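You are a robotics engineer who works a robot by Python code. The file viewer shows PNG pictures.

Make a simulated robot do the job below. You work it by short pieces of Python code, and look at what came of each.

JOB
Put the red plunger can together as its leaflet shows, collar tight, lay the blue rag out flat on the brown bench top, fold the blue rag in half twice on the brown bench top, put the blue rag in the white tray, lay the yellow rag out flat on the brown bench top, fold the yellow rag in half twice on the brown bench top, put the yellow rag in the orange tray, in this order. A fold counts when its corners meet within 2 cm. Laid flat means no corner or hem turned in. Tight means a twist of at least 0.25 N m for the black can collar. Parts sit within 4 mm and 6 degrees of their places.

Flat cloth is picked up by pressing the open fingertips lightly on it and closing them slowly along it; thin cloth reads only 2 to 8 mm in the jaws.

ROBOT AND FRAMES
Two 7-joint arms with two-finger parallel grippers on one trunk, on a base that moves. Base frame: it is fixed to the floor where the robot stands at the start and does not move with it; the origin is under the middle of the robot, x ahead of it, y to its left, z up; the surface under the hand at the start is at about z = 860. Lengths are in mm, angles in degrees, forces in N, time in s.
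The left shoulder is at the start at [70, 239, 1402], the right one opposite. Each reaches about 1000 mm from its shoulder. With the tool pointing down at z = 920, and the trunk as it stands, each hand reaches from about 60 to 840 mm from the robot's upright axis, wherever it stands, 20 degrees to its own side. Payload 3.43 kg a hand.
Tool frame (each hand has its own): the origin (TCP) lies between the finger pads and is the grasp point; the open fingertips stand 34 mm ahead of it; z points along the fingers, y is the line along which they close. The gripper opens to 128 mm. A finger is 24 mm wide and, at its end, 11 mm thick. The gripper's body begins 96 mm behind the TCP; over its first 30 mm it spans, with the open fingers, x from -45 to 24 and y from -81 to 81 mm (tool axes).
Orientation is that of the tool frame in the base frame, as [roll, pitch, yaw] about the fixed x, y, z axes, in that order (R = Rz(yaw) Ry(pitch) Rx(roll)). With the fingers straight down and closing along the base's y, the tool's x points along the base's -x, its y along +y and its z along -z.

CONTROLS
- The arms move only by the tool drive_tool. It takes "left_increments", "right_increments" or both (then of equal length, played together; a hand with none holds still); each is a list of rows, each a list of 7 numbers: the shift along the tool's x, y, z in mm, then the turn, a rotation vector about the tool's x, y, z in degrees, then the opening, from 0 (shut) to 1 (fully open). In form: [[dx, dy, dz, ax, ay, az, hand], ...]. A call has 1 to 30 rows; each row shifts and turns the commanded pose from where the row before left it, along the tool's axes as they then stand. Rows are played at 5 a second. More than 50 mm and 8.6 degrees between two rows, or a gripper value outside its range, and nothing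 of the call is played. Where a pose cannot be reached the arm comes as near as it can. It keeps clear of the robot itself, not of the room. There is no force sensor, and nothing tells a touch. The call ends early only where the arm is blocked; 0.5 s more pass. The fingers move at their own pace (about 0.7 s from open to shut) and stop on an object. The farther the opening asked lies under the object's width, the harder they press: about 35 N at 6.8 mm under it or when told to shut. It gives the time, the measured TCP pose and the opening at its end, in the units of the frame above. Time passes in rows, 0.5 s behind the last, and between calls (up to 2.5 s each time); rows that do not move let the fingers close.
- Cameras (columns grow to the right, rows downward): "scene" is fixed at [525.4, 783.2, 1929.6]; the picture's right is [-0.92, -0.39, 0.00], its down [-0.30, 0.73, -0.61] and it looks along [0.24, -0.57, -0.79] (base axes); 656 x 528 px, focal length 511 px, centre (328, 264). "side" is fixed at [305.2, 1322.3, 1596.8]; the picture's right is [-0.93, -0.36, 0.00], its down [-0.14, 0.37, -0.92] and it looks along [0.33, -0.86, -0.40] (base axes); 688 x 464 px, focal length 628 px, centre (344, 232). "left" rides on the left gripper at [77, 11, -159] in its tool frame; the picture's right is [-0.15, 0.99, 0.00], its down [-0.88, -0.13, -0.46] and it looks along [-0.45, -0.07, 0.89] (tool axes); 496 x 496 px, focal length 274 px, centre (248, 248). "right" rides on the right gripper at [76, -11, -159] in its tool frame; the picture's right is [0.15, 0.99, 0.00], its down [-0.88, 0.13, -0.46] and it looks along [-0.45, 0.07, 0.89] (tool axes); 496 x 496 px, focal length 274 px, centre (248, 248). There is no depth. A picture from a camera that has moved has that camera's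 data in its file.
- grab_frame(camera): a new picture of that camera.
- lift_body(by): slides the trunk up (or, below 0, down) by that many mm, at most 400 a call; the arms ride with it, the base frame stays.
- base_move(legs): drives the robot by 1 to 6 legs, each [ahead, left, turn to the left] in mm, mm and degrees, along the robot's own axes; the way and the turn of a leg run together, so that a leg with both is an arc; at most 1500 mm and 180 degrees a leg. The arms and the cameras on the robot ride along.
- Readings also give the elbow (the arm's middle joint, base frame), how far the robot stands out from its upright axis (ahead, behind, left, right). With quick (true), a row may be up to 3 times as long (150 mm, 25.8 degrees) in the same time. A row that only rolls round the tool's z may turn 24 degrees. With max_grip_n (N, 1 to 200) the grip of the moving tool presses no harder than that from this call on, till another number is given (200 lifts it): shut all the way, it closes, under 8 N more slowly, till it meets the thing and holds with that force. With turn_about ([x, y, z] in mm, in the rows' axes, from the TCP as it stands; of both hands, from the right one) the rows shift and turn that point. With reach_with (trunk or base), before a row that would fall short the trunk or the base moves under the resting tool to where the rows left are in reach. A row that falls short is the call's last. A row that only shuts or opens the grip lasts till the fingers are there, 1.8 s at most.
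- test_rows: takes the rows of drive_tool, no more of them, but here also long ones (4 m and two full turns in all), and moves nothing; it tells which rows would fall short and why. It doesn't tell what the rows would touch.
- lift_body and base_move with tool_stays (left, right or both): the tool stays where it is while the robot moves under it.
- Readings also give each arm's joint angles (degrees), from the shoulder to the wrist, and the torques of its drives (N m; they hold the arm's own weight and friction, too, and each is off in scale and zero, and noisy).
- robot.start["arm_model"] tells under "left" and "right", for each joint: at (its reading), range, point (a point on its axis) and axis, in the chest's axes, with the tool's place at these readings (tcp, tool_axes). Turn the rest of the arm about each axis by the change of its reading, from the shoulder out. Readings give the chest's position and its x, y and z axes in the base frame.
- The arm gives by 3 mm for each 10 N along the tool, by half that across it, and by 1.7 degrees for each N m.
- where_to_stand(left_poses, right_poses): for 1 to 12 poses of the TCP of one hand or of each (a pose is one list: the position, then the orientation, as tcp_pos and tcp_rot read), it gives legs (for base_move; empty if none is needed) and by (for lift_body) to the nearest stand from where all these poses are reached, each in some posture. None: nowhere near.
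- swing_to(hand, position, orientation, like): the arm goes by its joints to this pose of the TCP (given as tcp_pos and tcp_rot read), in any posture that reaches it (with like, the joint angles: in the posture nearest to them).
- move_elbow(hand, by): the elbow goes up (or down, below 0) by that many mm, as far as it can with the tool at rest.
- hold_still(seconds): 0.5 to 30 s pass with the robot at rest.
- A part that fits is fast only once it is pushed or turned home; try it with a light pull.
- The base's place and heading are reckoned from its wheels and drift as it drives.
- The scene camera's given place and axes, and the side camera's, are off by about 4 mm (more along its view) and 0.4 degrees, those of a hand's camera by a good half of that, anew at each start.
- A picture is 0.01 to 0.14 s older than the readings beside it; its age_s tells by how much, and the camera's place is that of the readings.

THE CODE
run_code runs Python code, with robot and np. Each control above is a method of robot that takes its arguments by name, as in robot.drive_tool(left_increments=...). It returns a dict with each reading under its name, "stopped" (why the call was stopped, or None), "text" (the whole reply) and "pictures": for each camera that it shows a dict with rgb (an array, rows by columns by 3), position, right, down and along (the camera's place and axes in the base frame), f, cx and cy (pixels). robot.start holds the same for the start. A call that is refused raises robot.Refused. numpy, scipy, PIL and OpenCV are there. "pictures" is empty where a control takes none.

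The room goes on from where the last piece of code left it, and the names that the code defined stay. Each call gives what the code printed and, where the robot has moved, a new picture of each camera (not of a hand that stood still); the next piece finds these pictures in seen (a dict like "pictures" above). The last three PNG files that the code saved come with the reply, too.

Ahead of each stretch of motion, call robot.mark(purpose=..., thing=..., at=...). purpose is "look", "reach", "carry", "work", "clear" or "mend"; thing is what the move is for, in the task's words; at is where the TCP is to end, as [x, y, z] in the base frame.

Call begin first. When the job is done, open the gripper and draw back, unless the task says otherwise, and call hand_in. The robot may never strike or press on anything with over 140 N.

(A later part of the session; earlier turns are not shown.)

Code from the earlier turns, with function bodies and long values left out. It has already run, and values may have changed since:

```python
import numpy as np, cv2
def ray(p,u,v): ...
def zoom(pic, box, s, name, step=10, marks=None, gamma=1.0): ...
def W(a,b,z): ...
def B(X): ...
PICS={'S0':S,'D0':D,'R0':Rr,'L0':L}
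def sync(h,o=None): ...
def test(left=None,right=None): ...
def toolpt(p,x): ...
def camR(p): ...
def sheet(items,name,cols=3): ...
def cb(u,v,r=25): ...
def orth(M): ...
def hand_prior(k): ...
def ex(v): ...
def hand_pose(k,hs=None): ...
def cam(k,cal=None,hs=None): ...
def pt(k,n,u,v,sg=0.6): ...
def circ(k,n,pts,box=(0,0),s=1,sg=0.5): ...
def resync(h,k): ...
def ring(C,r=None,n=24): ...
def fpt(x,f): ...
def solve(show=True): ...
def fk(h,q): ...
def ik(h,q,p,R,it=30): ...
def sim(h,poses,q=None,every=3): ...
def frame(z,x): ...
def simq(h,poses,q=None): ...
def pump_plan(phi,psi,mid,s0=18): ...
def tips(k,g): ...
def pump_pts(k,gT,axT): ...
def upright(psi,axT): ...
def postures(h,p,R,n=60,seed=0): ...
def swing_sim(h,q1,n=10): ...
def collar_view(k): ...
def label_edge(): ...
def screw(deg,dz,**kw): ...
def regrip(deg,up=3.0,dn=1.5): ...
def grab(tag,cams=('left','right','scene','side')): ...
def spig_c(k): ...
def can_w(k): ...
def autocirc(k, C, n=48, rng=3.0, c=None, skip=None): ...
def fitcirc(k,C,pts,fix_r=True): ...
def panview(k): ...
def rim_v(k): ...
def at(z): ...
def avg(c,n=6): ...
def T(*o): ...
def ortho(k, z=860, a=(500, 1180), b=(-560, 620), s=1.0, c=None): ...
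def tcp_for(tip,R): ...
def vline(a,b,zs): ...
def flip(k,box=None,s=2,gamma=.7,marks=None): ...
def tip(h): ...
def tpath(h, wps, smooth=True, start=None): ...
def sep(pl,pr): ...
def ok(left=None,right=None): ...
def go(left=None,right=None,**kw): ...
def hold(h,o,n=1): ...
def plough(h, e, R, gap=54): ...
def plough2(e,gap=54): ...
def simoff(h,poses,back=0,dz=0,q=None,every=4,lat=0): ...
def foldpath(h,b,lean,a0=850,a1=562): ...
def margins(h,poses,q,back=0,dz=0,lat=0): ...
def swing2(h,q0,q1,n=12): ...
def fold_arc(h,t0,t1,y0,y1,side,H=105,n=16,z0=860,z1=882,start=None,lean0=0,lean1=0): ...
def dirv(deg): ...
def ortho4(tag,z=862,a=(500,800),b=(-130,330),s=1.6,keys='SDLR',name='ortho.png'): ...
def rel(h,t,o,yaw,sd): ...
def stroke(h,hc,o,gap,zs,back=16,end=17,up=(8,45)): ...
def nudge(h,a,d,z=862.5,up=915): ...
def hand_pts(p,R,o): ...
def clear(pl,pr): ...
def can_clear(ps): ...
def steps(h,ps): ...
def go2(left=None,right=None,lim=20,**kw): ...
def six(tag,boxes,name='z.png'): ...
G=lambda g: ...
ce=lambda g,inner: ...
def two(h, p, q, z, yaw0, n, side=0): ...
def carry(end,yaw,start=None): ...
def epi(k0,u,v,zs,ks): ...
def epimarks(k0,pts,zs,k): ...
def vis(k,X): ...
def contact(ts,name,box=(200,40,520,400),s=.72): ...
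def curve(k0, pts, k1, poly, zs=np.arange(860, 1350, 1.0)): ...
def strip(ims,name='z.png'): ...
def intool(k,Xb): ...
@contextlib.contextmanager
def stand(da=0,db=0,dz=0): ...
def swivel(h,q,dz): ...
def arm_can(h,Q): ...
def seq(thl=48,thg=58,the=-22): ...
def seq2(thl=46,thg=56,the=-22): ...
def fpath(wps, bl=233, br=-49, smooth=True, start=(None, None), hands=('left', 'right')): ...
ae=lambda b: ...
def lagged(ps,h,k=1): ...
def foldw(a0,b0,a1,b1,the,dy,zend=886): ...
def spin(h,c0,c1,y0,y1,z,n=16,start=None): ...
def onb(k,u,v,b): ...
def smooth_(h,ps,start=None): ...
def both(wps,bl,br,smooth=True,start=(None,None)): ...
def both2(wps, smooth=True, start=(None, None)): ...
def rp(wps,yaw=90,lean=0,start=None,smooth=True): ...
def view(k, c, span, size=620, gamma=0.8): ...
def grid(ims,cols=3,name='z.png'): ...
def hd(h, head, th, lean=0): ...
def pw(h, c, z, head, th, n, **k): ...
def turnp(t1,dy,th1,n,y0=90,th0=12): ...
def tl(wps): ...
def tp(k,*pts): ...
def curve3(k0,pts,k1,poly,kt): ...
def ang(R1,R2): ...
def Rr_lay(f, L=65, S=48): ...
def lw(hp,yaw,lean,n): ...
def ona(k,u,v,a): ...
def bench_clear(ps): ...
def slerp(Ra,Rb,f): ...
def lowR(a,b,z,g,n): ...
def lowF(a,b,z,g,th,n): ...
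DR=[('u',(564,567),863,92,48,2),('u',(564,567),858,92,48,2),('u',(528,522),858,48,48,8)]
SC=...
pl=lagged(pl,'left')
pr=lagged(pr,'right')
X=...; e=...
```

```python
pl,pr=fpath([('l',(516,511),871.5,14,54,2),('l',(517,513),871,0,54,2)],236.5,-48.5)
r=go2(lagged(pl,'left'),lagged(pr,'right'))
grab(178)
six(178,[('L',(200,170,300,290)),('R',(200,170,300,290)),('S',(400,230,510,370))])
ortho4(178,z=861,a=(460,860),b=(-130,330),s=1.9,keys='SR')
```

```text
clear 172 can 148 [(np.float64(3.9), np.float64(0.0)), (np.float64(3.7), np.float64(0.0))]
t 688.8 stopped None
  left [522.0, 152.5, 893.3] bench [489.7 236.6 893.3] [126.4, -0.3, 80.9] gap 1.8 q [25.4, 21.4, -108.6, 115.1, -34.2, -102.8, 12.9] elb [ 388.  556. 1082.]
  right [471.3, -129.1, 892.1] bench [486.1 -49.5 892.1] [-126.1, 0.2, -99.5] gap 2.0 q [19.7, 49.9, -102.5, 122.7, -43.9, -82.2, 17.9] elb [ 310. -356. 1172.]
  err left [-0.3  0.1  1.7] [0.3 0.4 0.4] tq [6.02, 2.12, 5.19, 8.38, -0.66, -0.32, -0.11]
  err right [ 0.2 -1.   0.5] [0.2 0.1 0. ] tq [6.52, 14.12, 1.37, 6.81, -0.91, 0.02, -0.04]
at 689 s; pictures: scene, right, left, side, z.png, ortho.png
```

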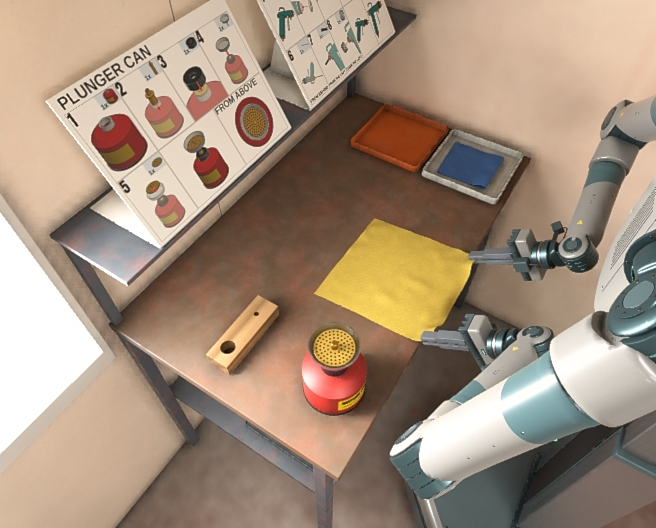

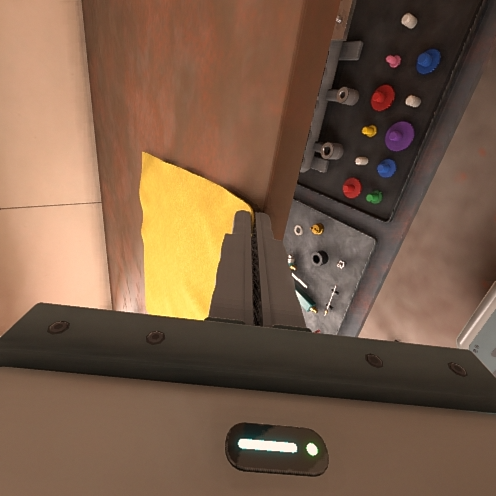

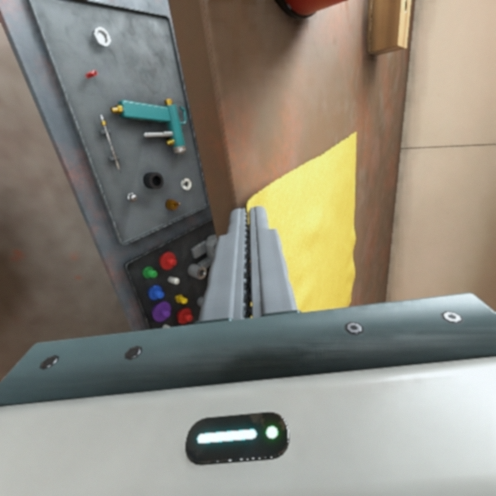

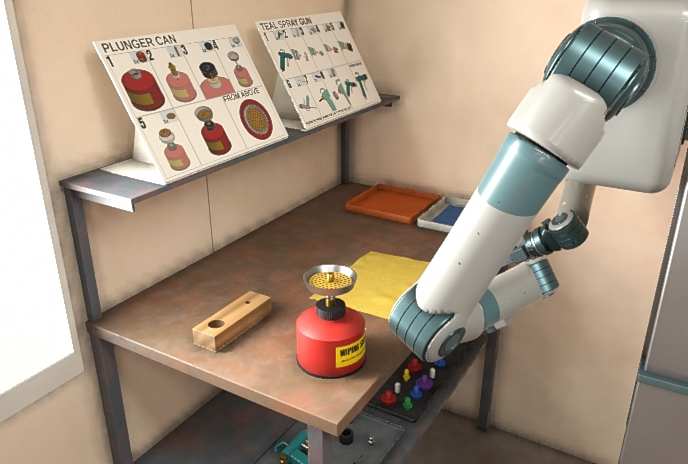

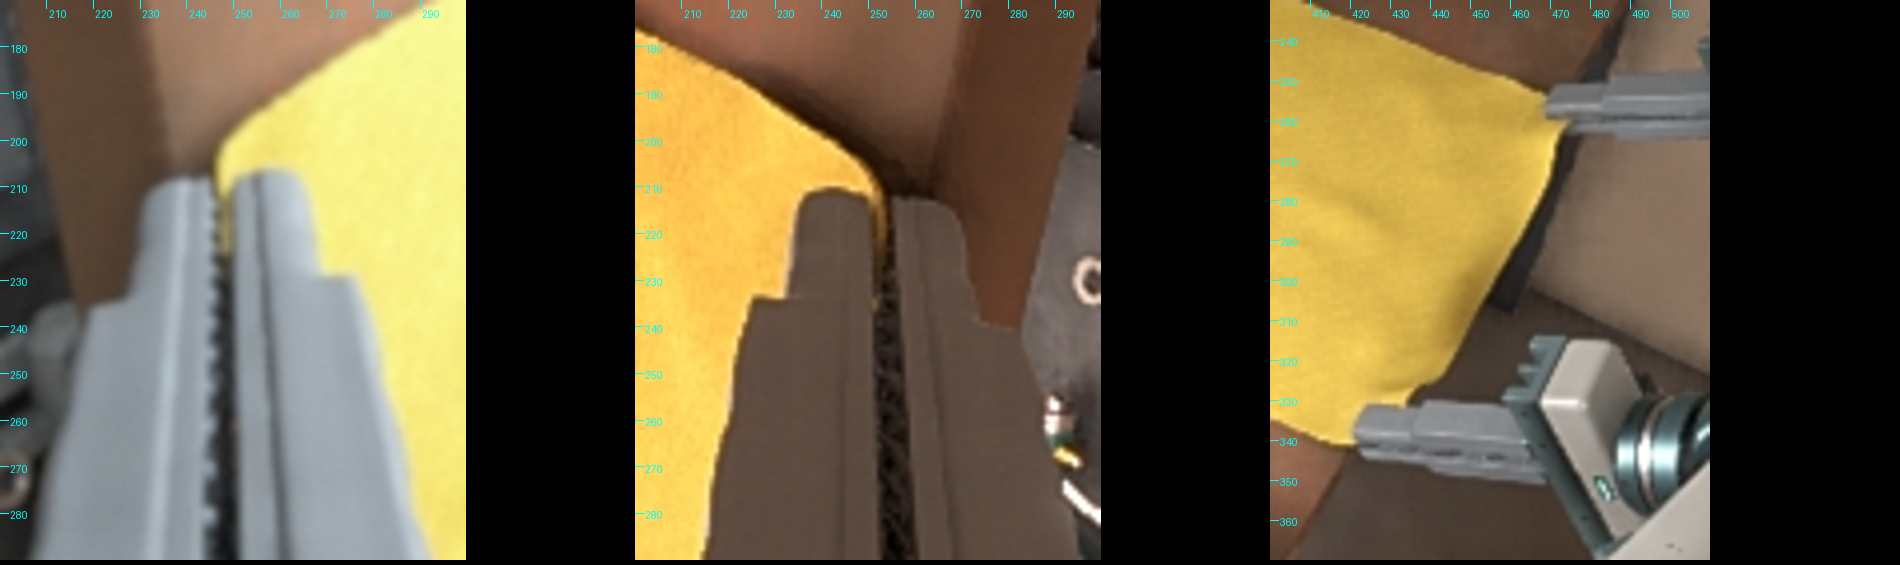

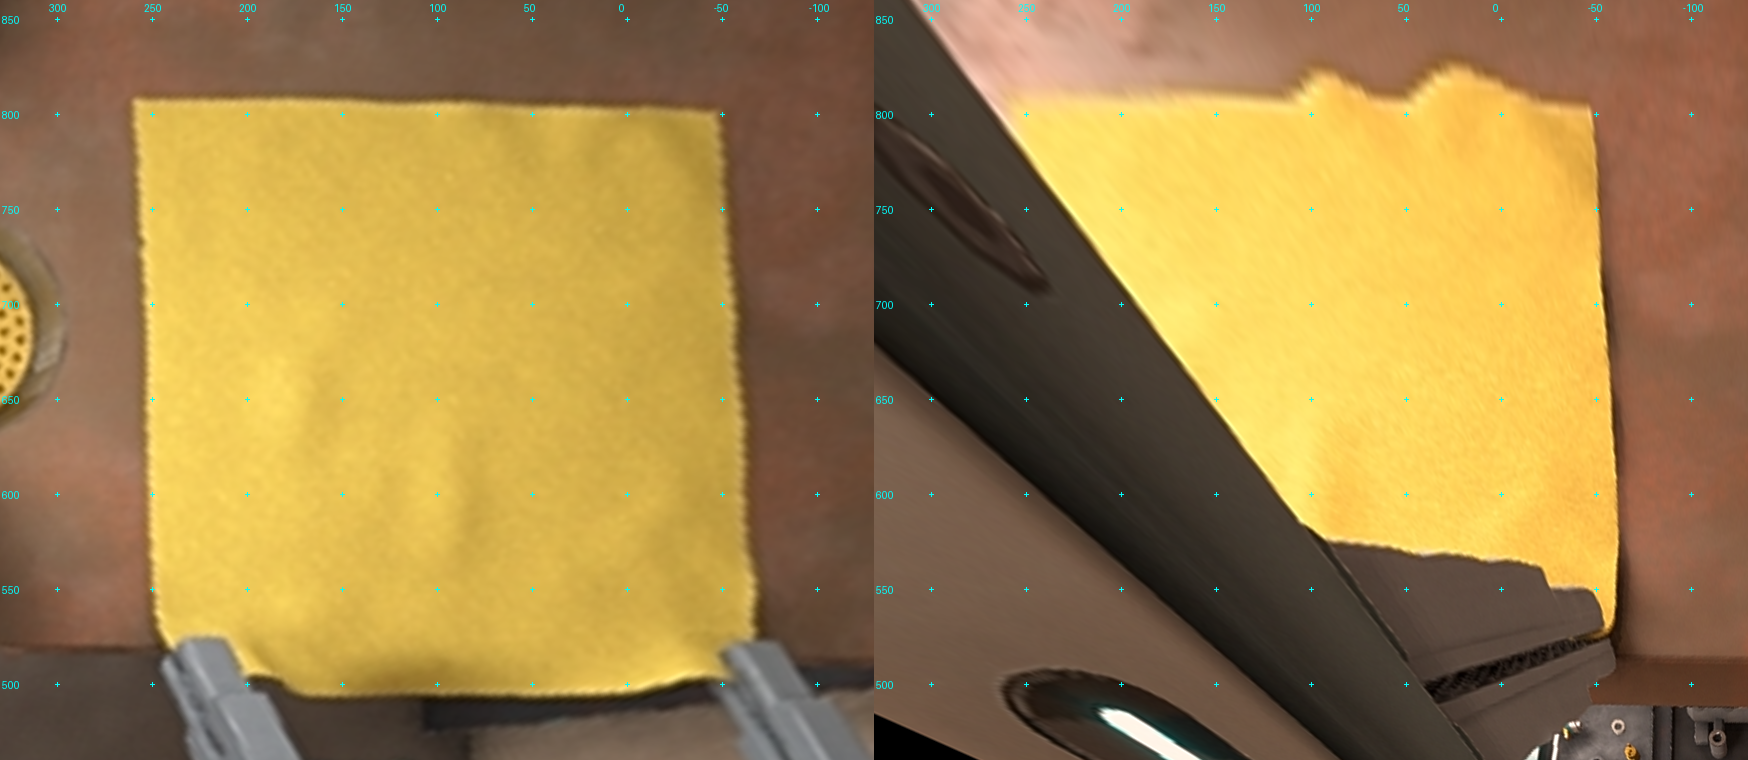

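```python
def depth(k,u,v,x):
    o,d=ray(cam(k),u,v);p,R=hand_pose(k);o=(np.array(o)-p)@R;d=np.array(d)@R
    return (o+d*(x-o[0])/d[0]-[0,0,34]).round(1)
for x in (6,9,12): print(x,depth('L178',248.7,224.5,x),depth('R178',252.5,227,x), depth('L178',246,208.5,x))
six(178,[('L',(335,115,375,155)),('S',(300,275,340,310)),('D',(295,285,335,315)),('R',(125,135,165,175)),('S',(355,205,395,240)),('D',(355,238,395,268))])
print(B(tip('left')),B(tip('right')))
```

```text
6 [  6.   -0.  -18.2] [  6.    0.2 -14.4] [ 6.  -2.1 16.1]
9 [  9.    0.4 -25.7] [  9.   -0.4 -21.6] [ 9.  -1.6  7.2]
12 [ 12.    0.8 -33.1] [ 12.   -1.  -28.9] [12.  -1.1 -1.7]
[517.4 236.5 871.6] [513.4 -48.5 871.6]
at 689 s; pictures: z.png
```

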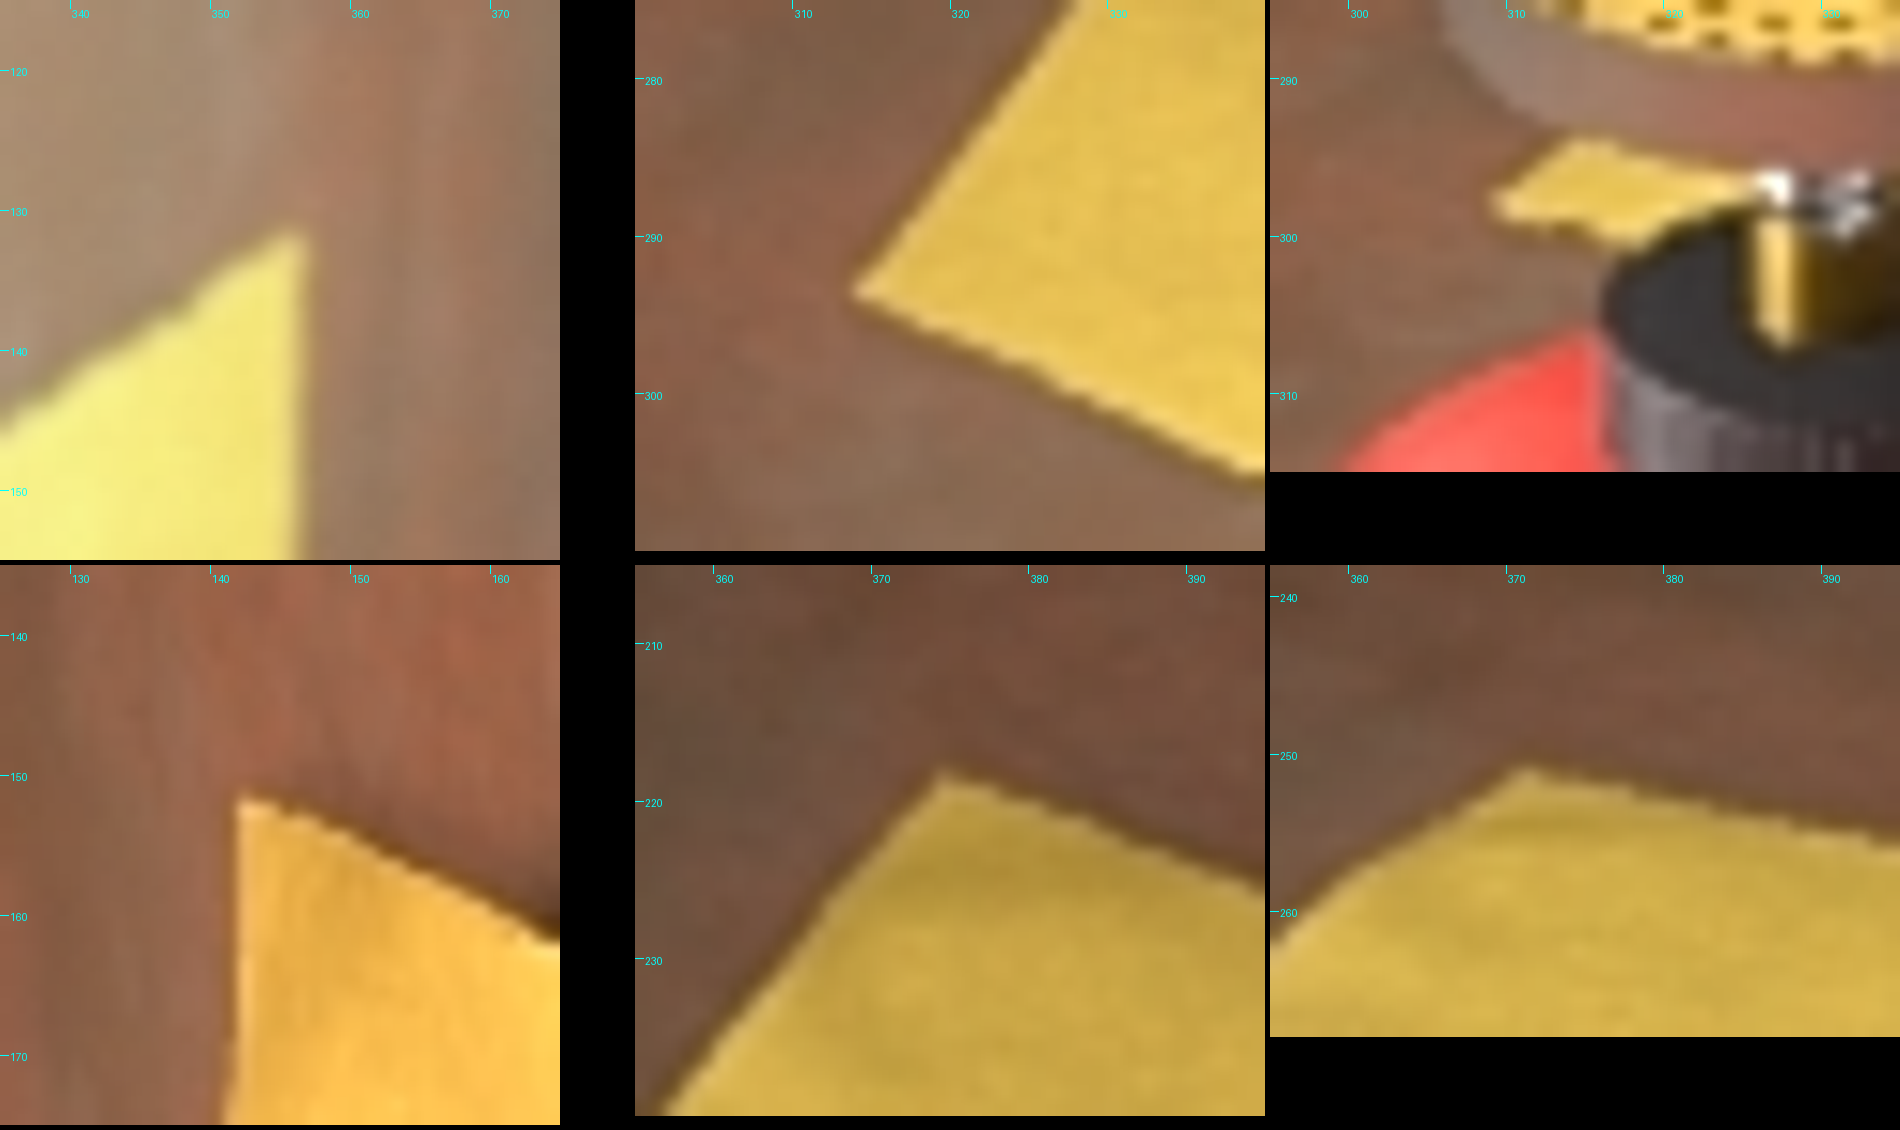

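```python
FL=T(('L178',356.3,131.3),('S178',313.5,293.5));FR=T(('R178',142,151.5),('S178',374.3,218));print(FL,FR)
for x in (9,12): print(x,depth('L140',248.7,224.5,x))
grid([ortho(k,861,a=(600,850),b=(-130,290),s=1.45) for k in('S140','S141','S142','L141','R141','L142')],3,'z.png')
six(140,[('L',(200,170,300,290)),('R',(200,170,300,290))],'z2.png')
pl,pr=both2(foldw((517.4,513.4),(236.5,-48.5),(779,776),(249,-39),-20,-1))
for h,p in(('left',pl),('right',pr)):
    Q,e,m=simq(h,p);print(h,round(e,1),m,arm_can(h,Q),Q[-1].round(),min(B(fk(h,q)[2][3])[1] for q in Q))
print(ok(pl,pr),min(can_clear(pl)),min(clear(pl,pr)))
```

```text
(array([808.7, 261.2, 860.9]), [0.9, 0.9]) (array([802.4, -47.4, 861.4]), [0.0, 0.0])
9 [  9.    0.4 -25.7]
12 [ 12.    0.8 -33.1]
left 0.3 [ 93.  24.  39.  17. 100.  12. 114.] 97 [ 57.   1. -67.  37.  64. -93. -58.] 405.0
right 0.2 [ 87.  43.  45.   9.  81.  28. 111.] 417 [ 62.  20. -84.  49.  83. -87. -61.] -374.6
True 100 172
at 689 s; pictures: scene, side, z.png, z2.png
```

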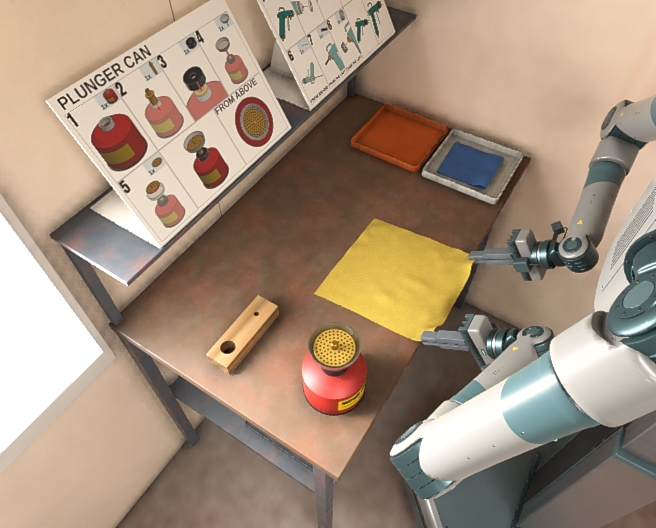

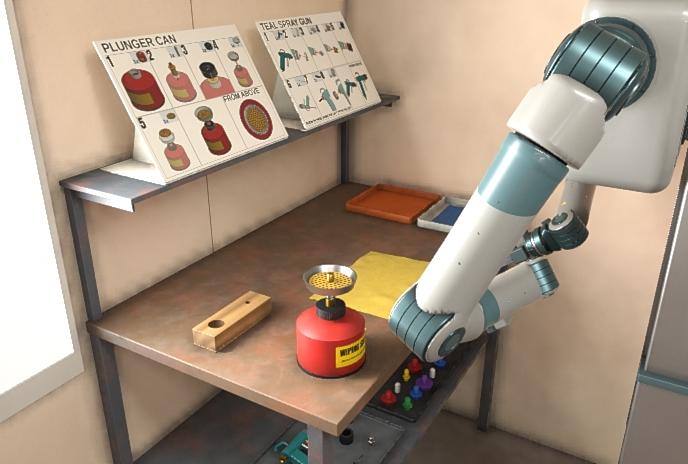

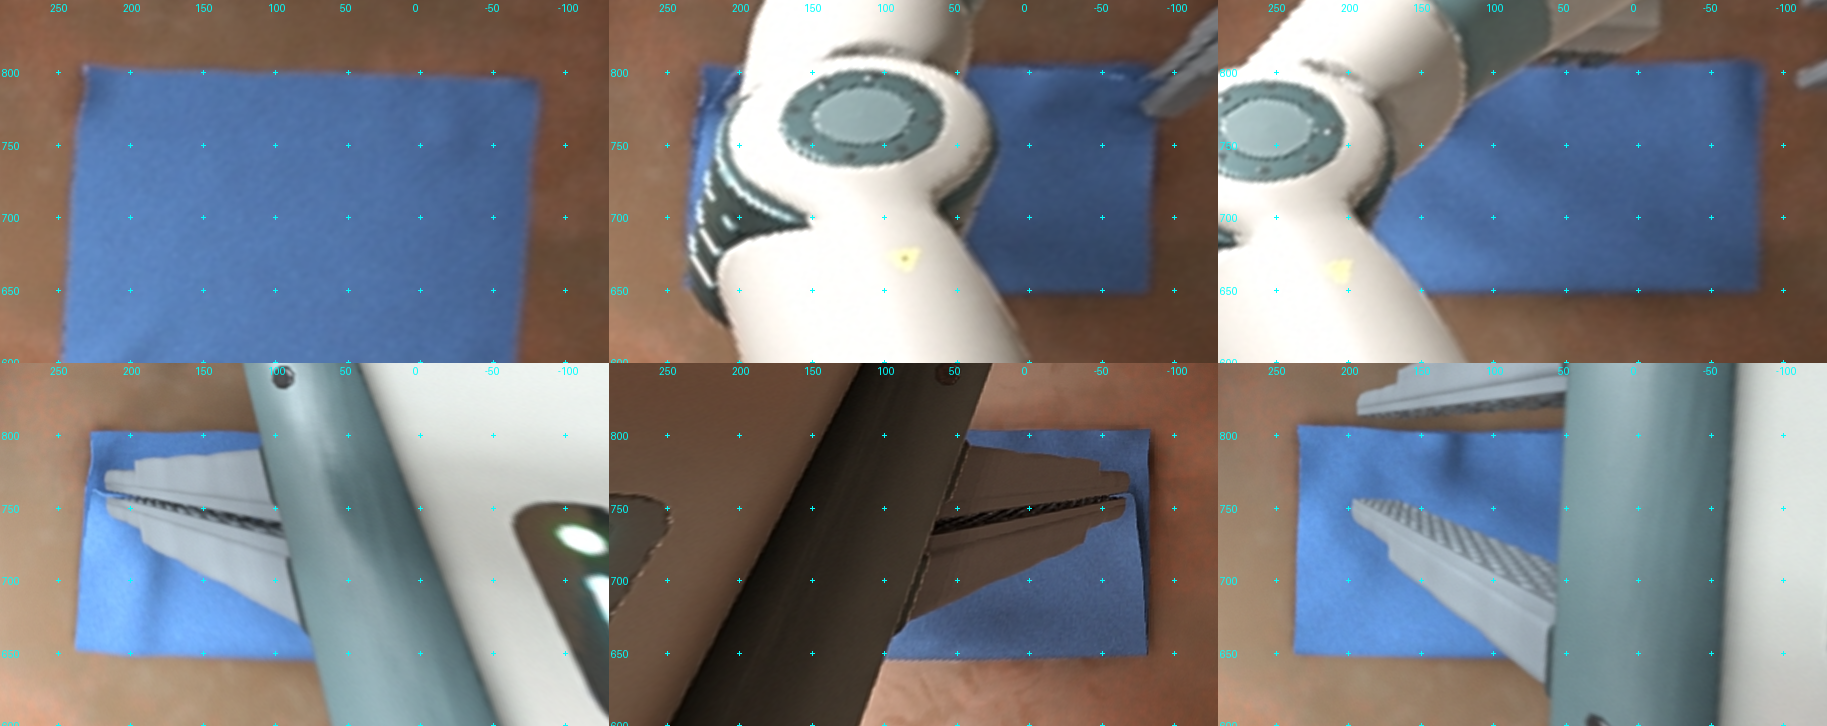

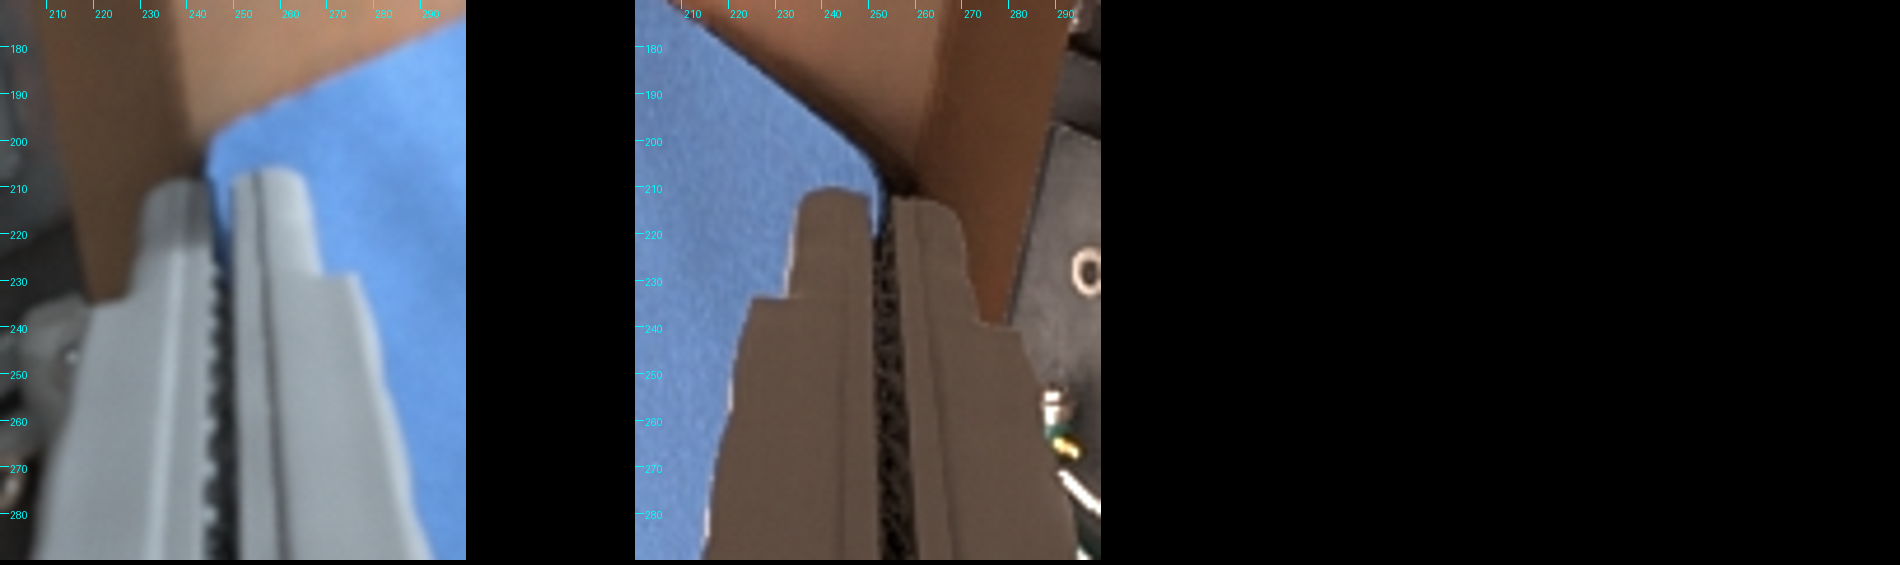

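```python
pl,pr=both2(foldw((517.4,513.4),(236.5,-48.5),(776,770),(249.5,-37.5),-20,-1))
robot.mark(purpose='work',thing='yellow rag, first fold',at=[float(x) for x in W(785,106,918)])
r=go2(pl,pr)
grab(179)
ortho4(179,z=861,a=(590,860),b=(-110,310),s=2)
six(179,[('L',(130,110,350,330)),('R',(150,110,370,330)),('D',(290,220,440,330))])
```

```text
clear 172 can 99 [(np.float64(26.5), np.float64(6.0)), (np.float64(26.4), np.float64(6.0))]
t 694.0 stopped None
  left [818.2, 117.0, 917.1] bench [787.7 250.4 917.1] [-160.0, -0.1, 80.1] gap 1.7 q [56.4, 3.7, -67.0, 43.7, 64.4, -94.7, -53.9] elb [ 584.  427. 1227.]
  right [766.3, -166.1, 917.5] bench [783.2 -37.3 917.5] [160.2, -0.1, -100.1] gap 2.0 q [61.2, 22.5, -83.3, 54.5, 81.1, -87.6, -57.9] elb [ 577. -185. 1263.]
  err left [ 0.   1.1 -0.8] [ 0.1 -0.   0.6] tq [18.94, -0.58, 8.37, 5.78, 0.26, -0.62, -0.08]
  err right [ 1.6  0.4 -0.4] [-0.1 -0.2  0.4] tq [29.98, 4.01, 6.81, 2.39, 0.07, -0.18, -0.04]
at 694 s; pictures: scene, right, left, side, ortho.png, z.png
```

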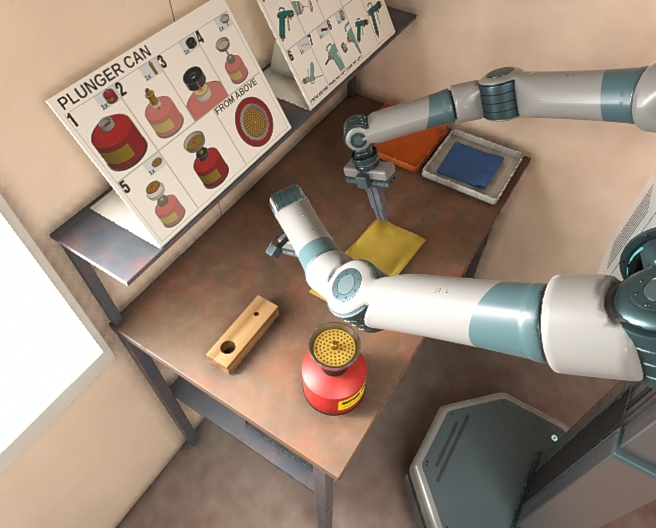

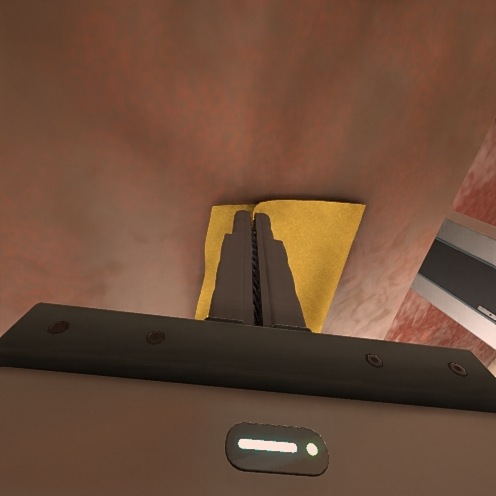

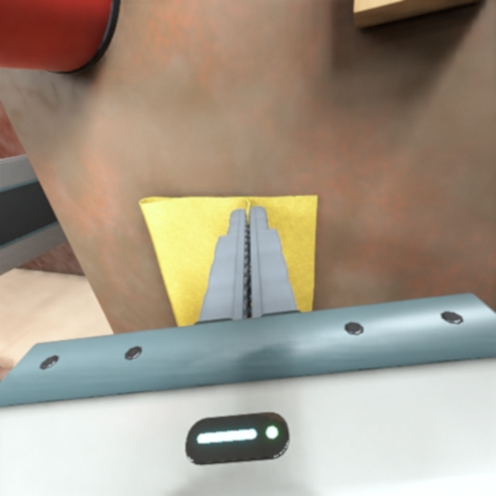

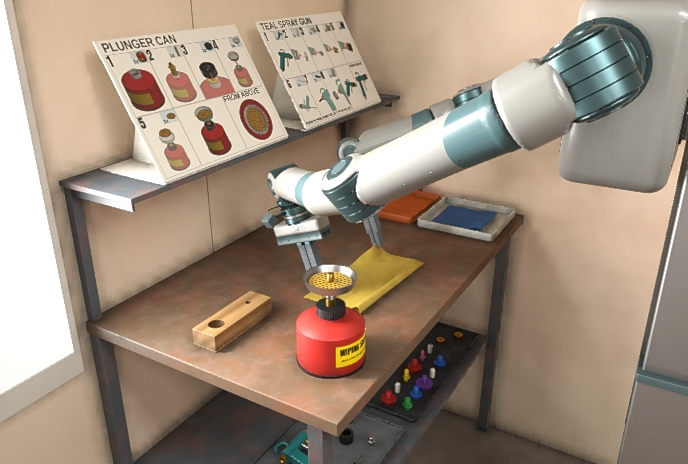

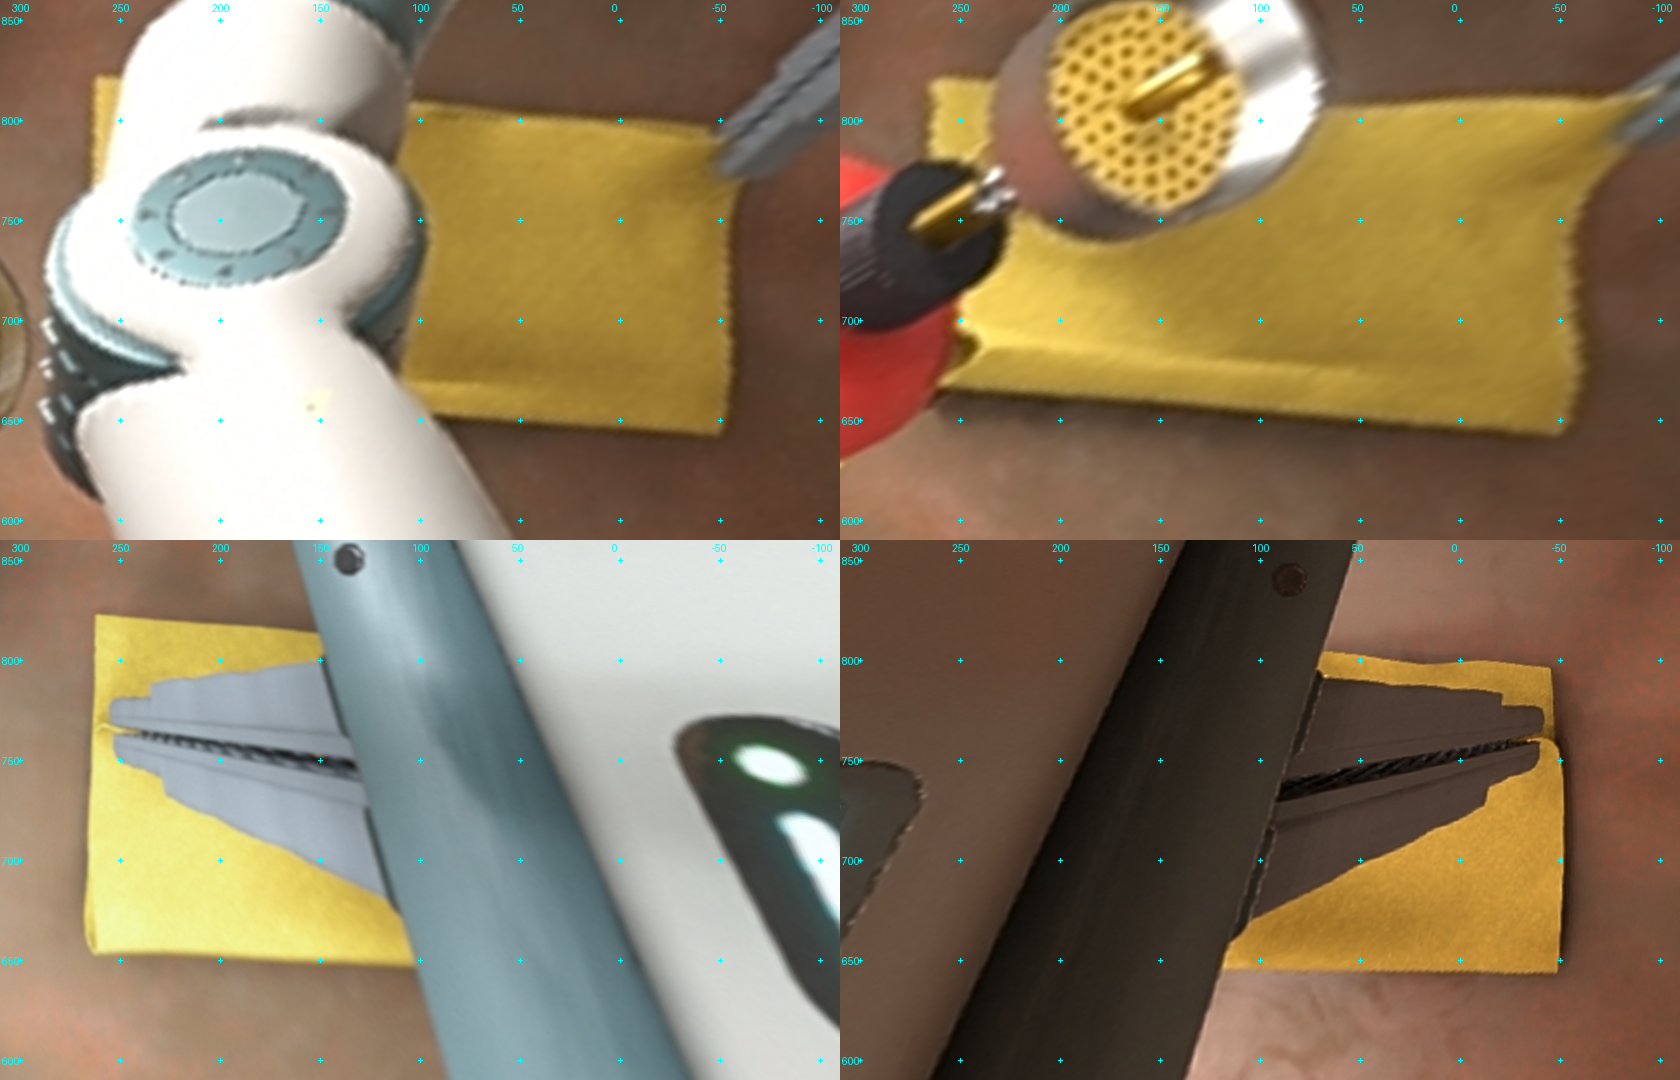

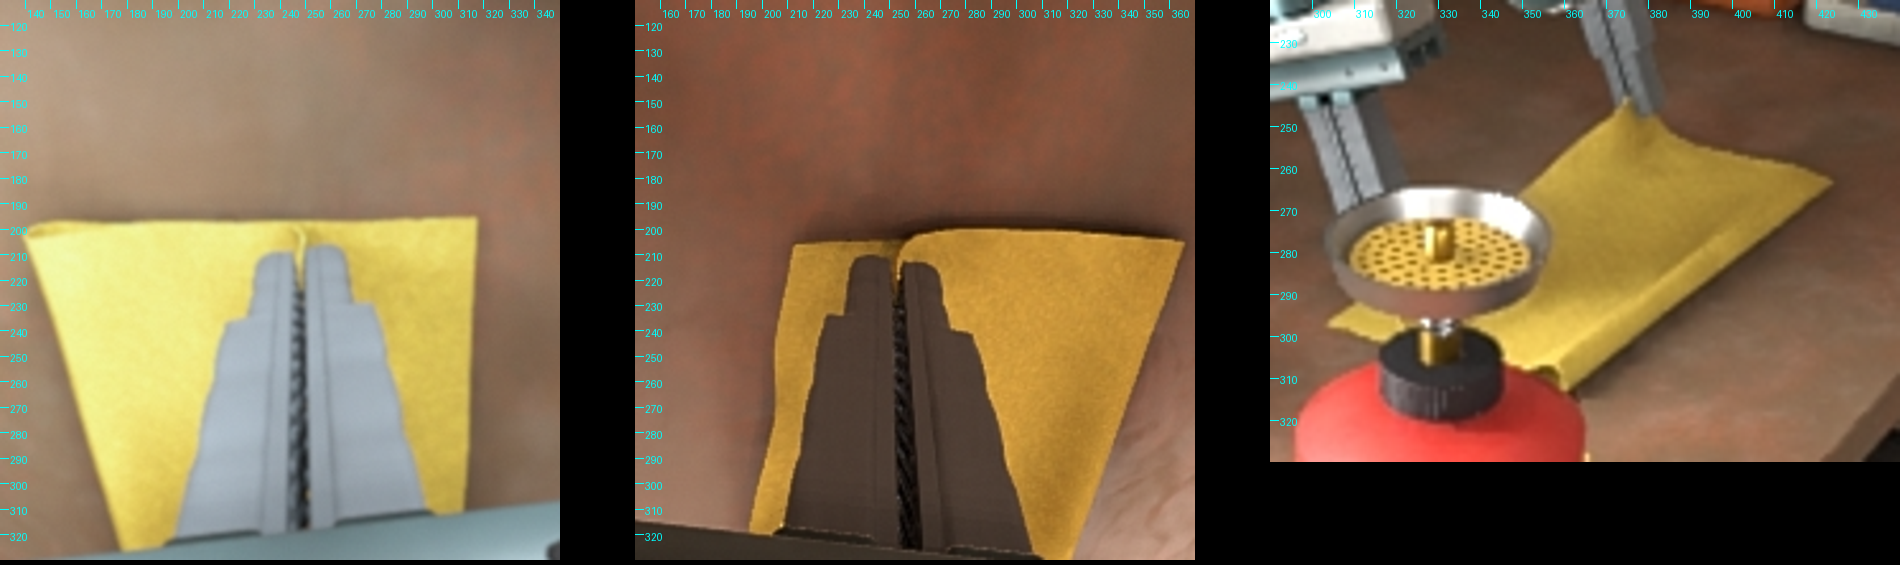

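```python
bb=(251.5,-35.5)
pl,pr=both2([((790,769),(251,-36),882,-20,-3,2),((795,769),bb,876,-20,-4,2)])
Q,e,m=simq('left',pl);print(e,m,Q[-1].round())
r=go2(pl,pr)
grab(180)
ortho4(180,z=861,a=(590,860),b=(-110,310),s=2)
six(180,[('L',(110,110,350,330)),('R',(150,110,390,330)),('D',(290,220,440,330))])
```

```text
0.2919566623592795 [110.  20.  79.  24. 100.  21. 105.] [ 60.  -3. -68.  26.  64. -90. -67.]
clear 174 can 136 [(np.float64(7.3), np.float64(1.0)), (np.float64(3.0), np.float64(1.0))]
t 696.4 stopped None
  left [835.6, 115.9, 908.0] bench [805.  252.2 908. ] [-159.7, -0.4, 76.9] gap 1.7 q [59.0, -2.0, -67.8, 29.1, 63.6, -91.7, -64.2] elb [ 594.  387. 1247.]
  right [764.9, -165.1, 906.5] bench [781.7 -36.6 906.5] [160.2, -0.1, -103.3] gap 2.0 q [60.2, 22.2, -82.6, 53.3, 81.2, -86.6, -56.1] elb [ 574. -184. 1258.]
  err left [-1.6  1.5  0.1] [0.42 0.27 0.4 ] tq [19.77, -2.26, 6.62, 4.62, 0.18, -0.56, -0.18]
  err right [ 1.1 -0.3 -1.4] [-0.11 -0.19  0.2 ] tq [29.75, 4.29, 6.18, 2.37, 0.05, -0.19, 0.04]
at 696 s; pictures: scene, right, left, side, ortho.png, z.png
```

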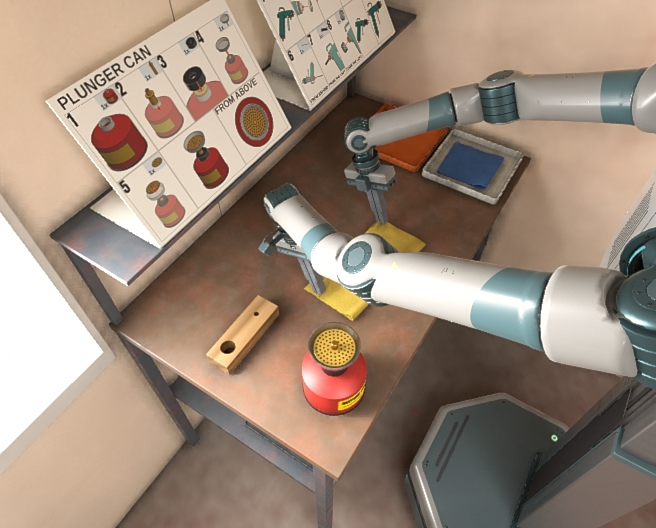

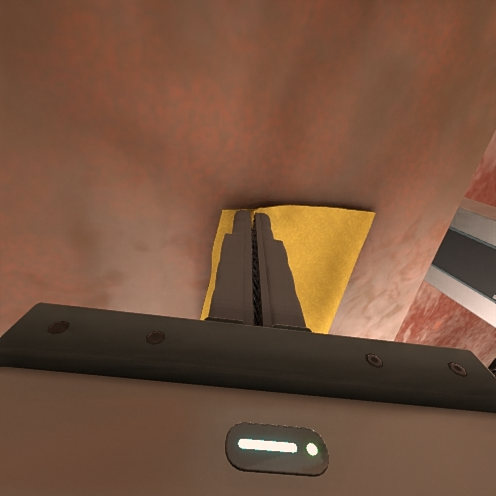

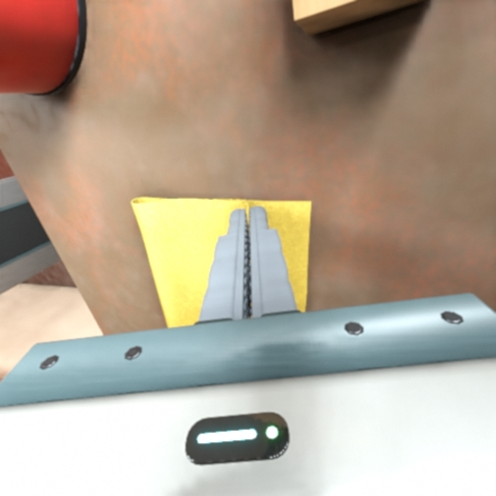

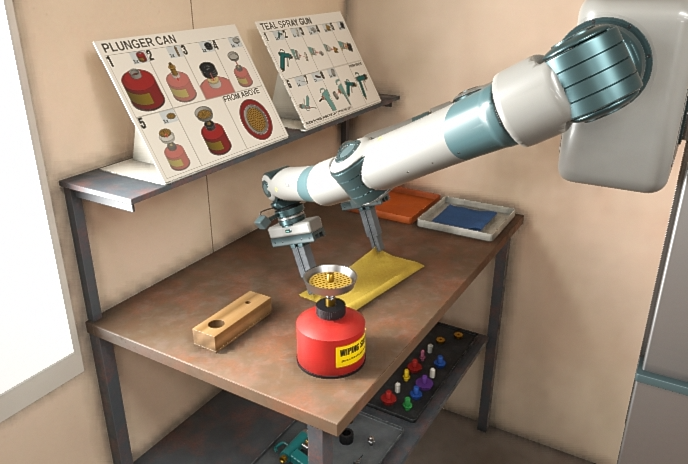

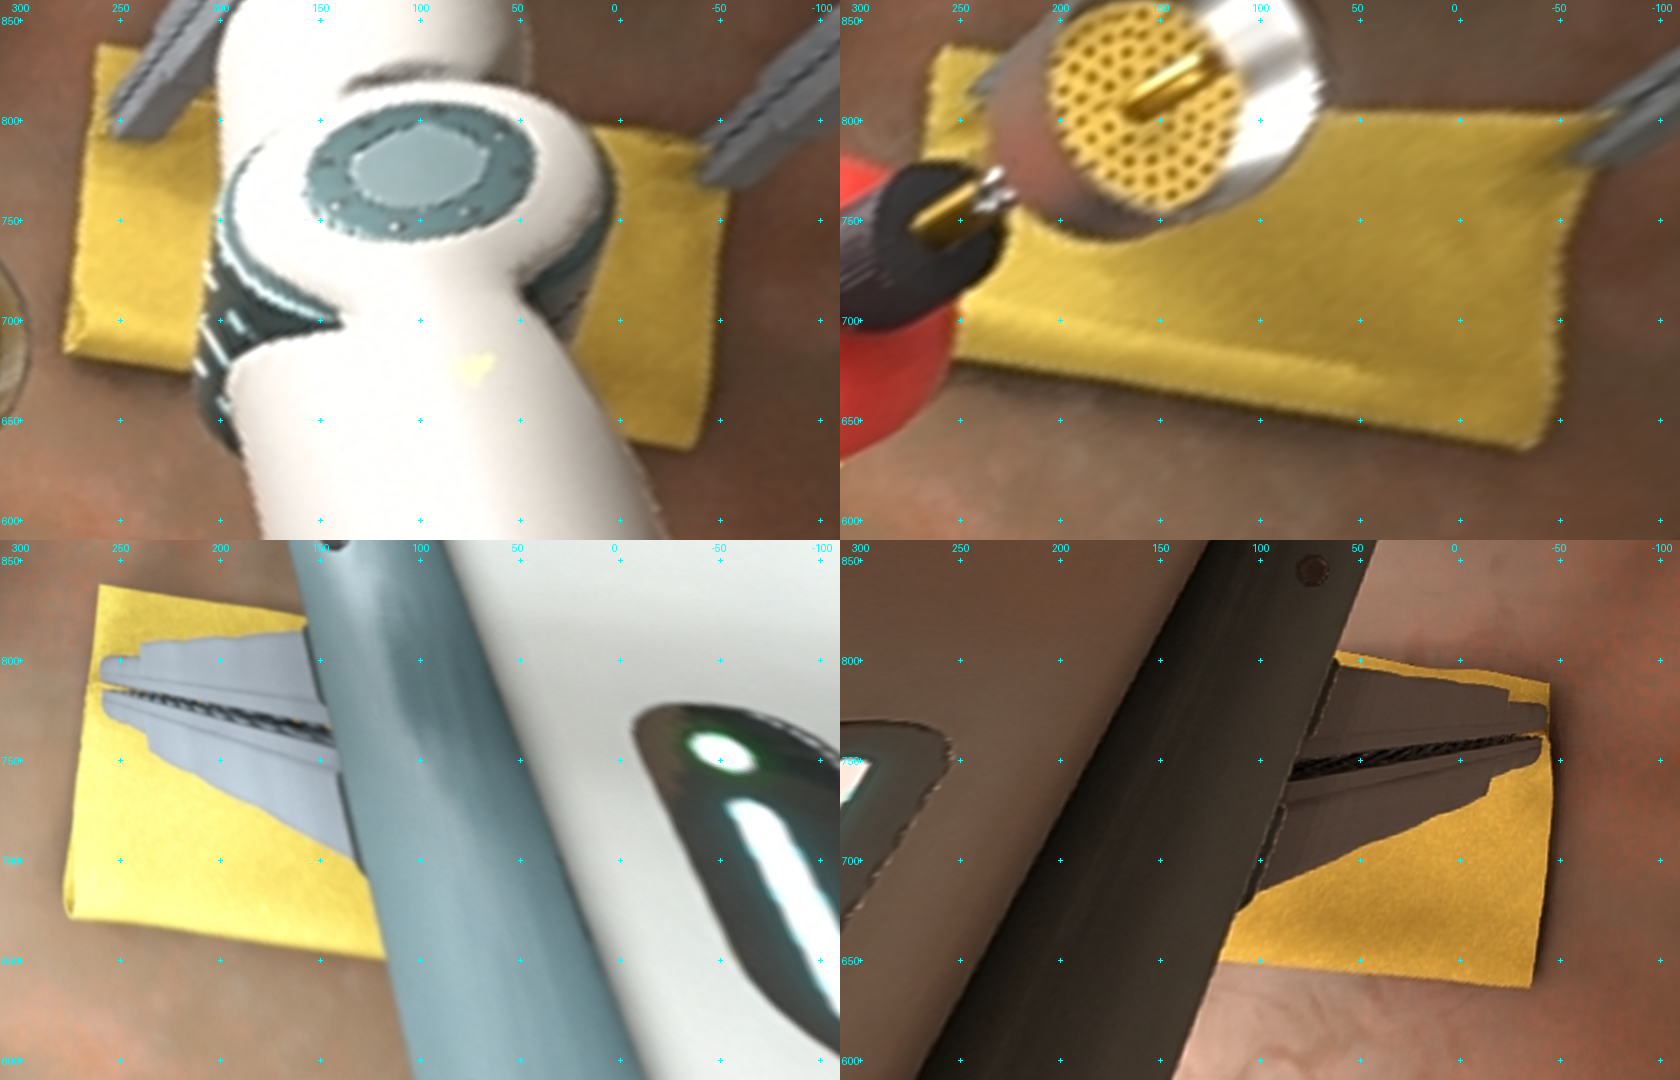

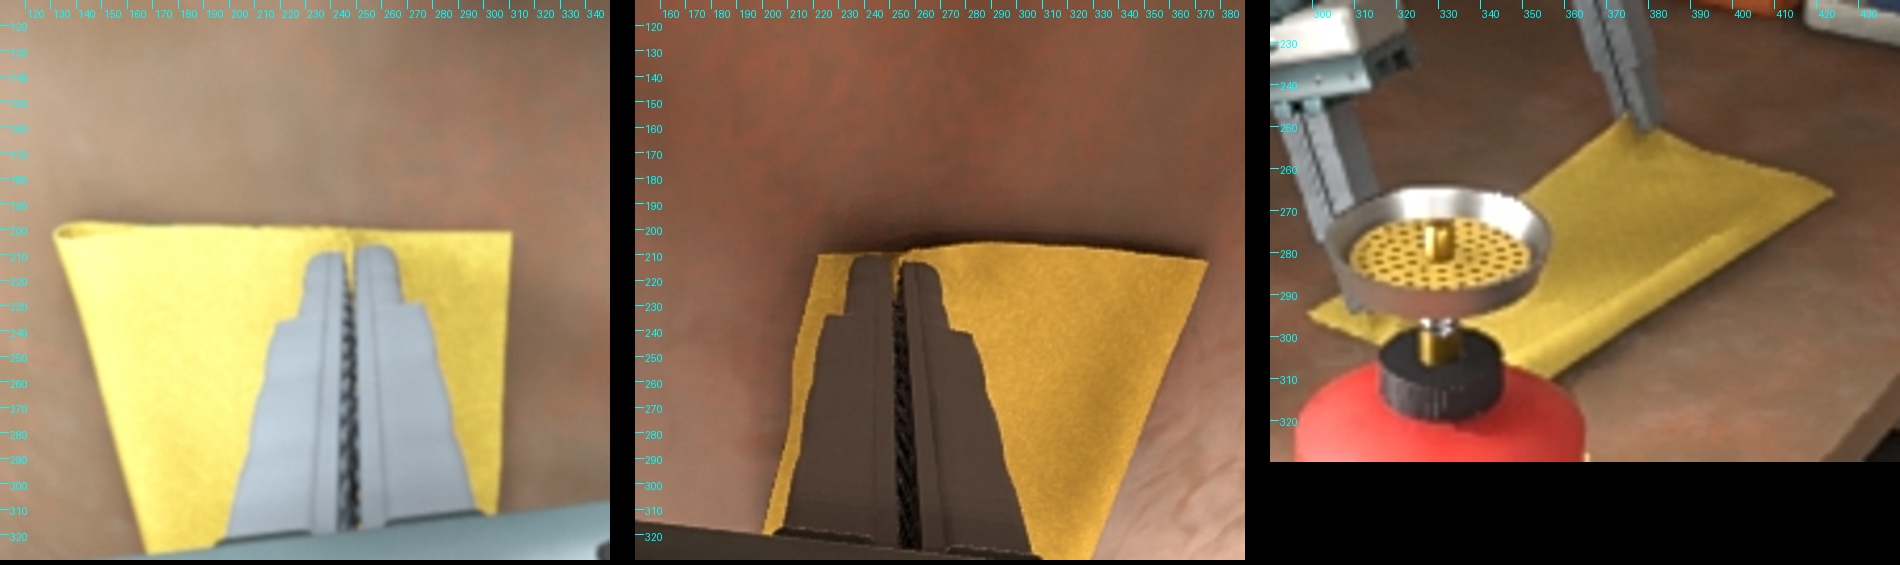

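```python
ims=[zoom(PICS['D179'],(335,290,380,325),14,None),zoom(PICS['S180'],(330,295,375,330),14,None),zoom(PICS['L180'],(120,180,190,235),9,None),zoom(PICS['L179'],(130,180,200,235),9,None),zoom(PICS['R180'],(320,185,390,240),9,None),zoom(PICS['D180'],(390,245,435,280),14,None)]
grid(ims,3,'z.png')
ims=[zoom(PICS['D141'],(330,240,440,330),6,None),zoom(PICS['L141'],(120,180,230,270),6,None),zoom(PICS['D142'],(330,240,440,330),6,None)]
strip(ims,'z2.png')
```

```text
at 696 s; pictures: z.png, z2.png
```

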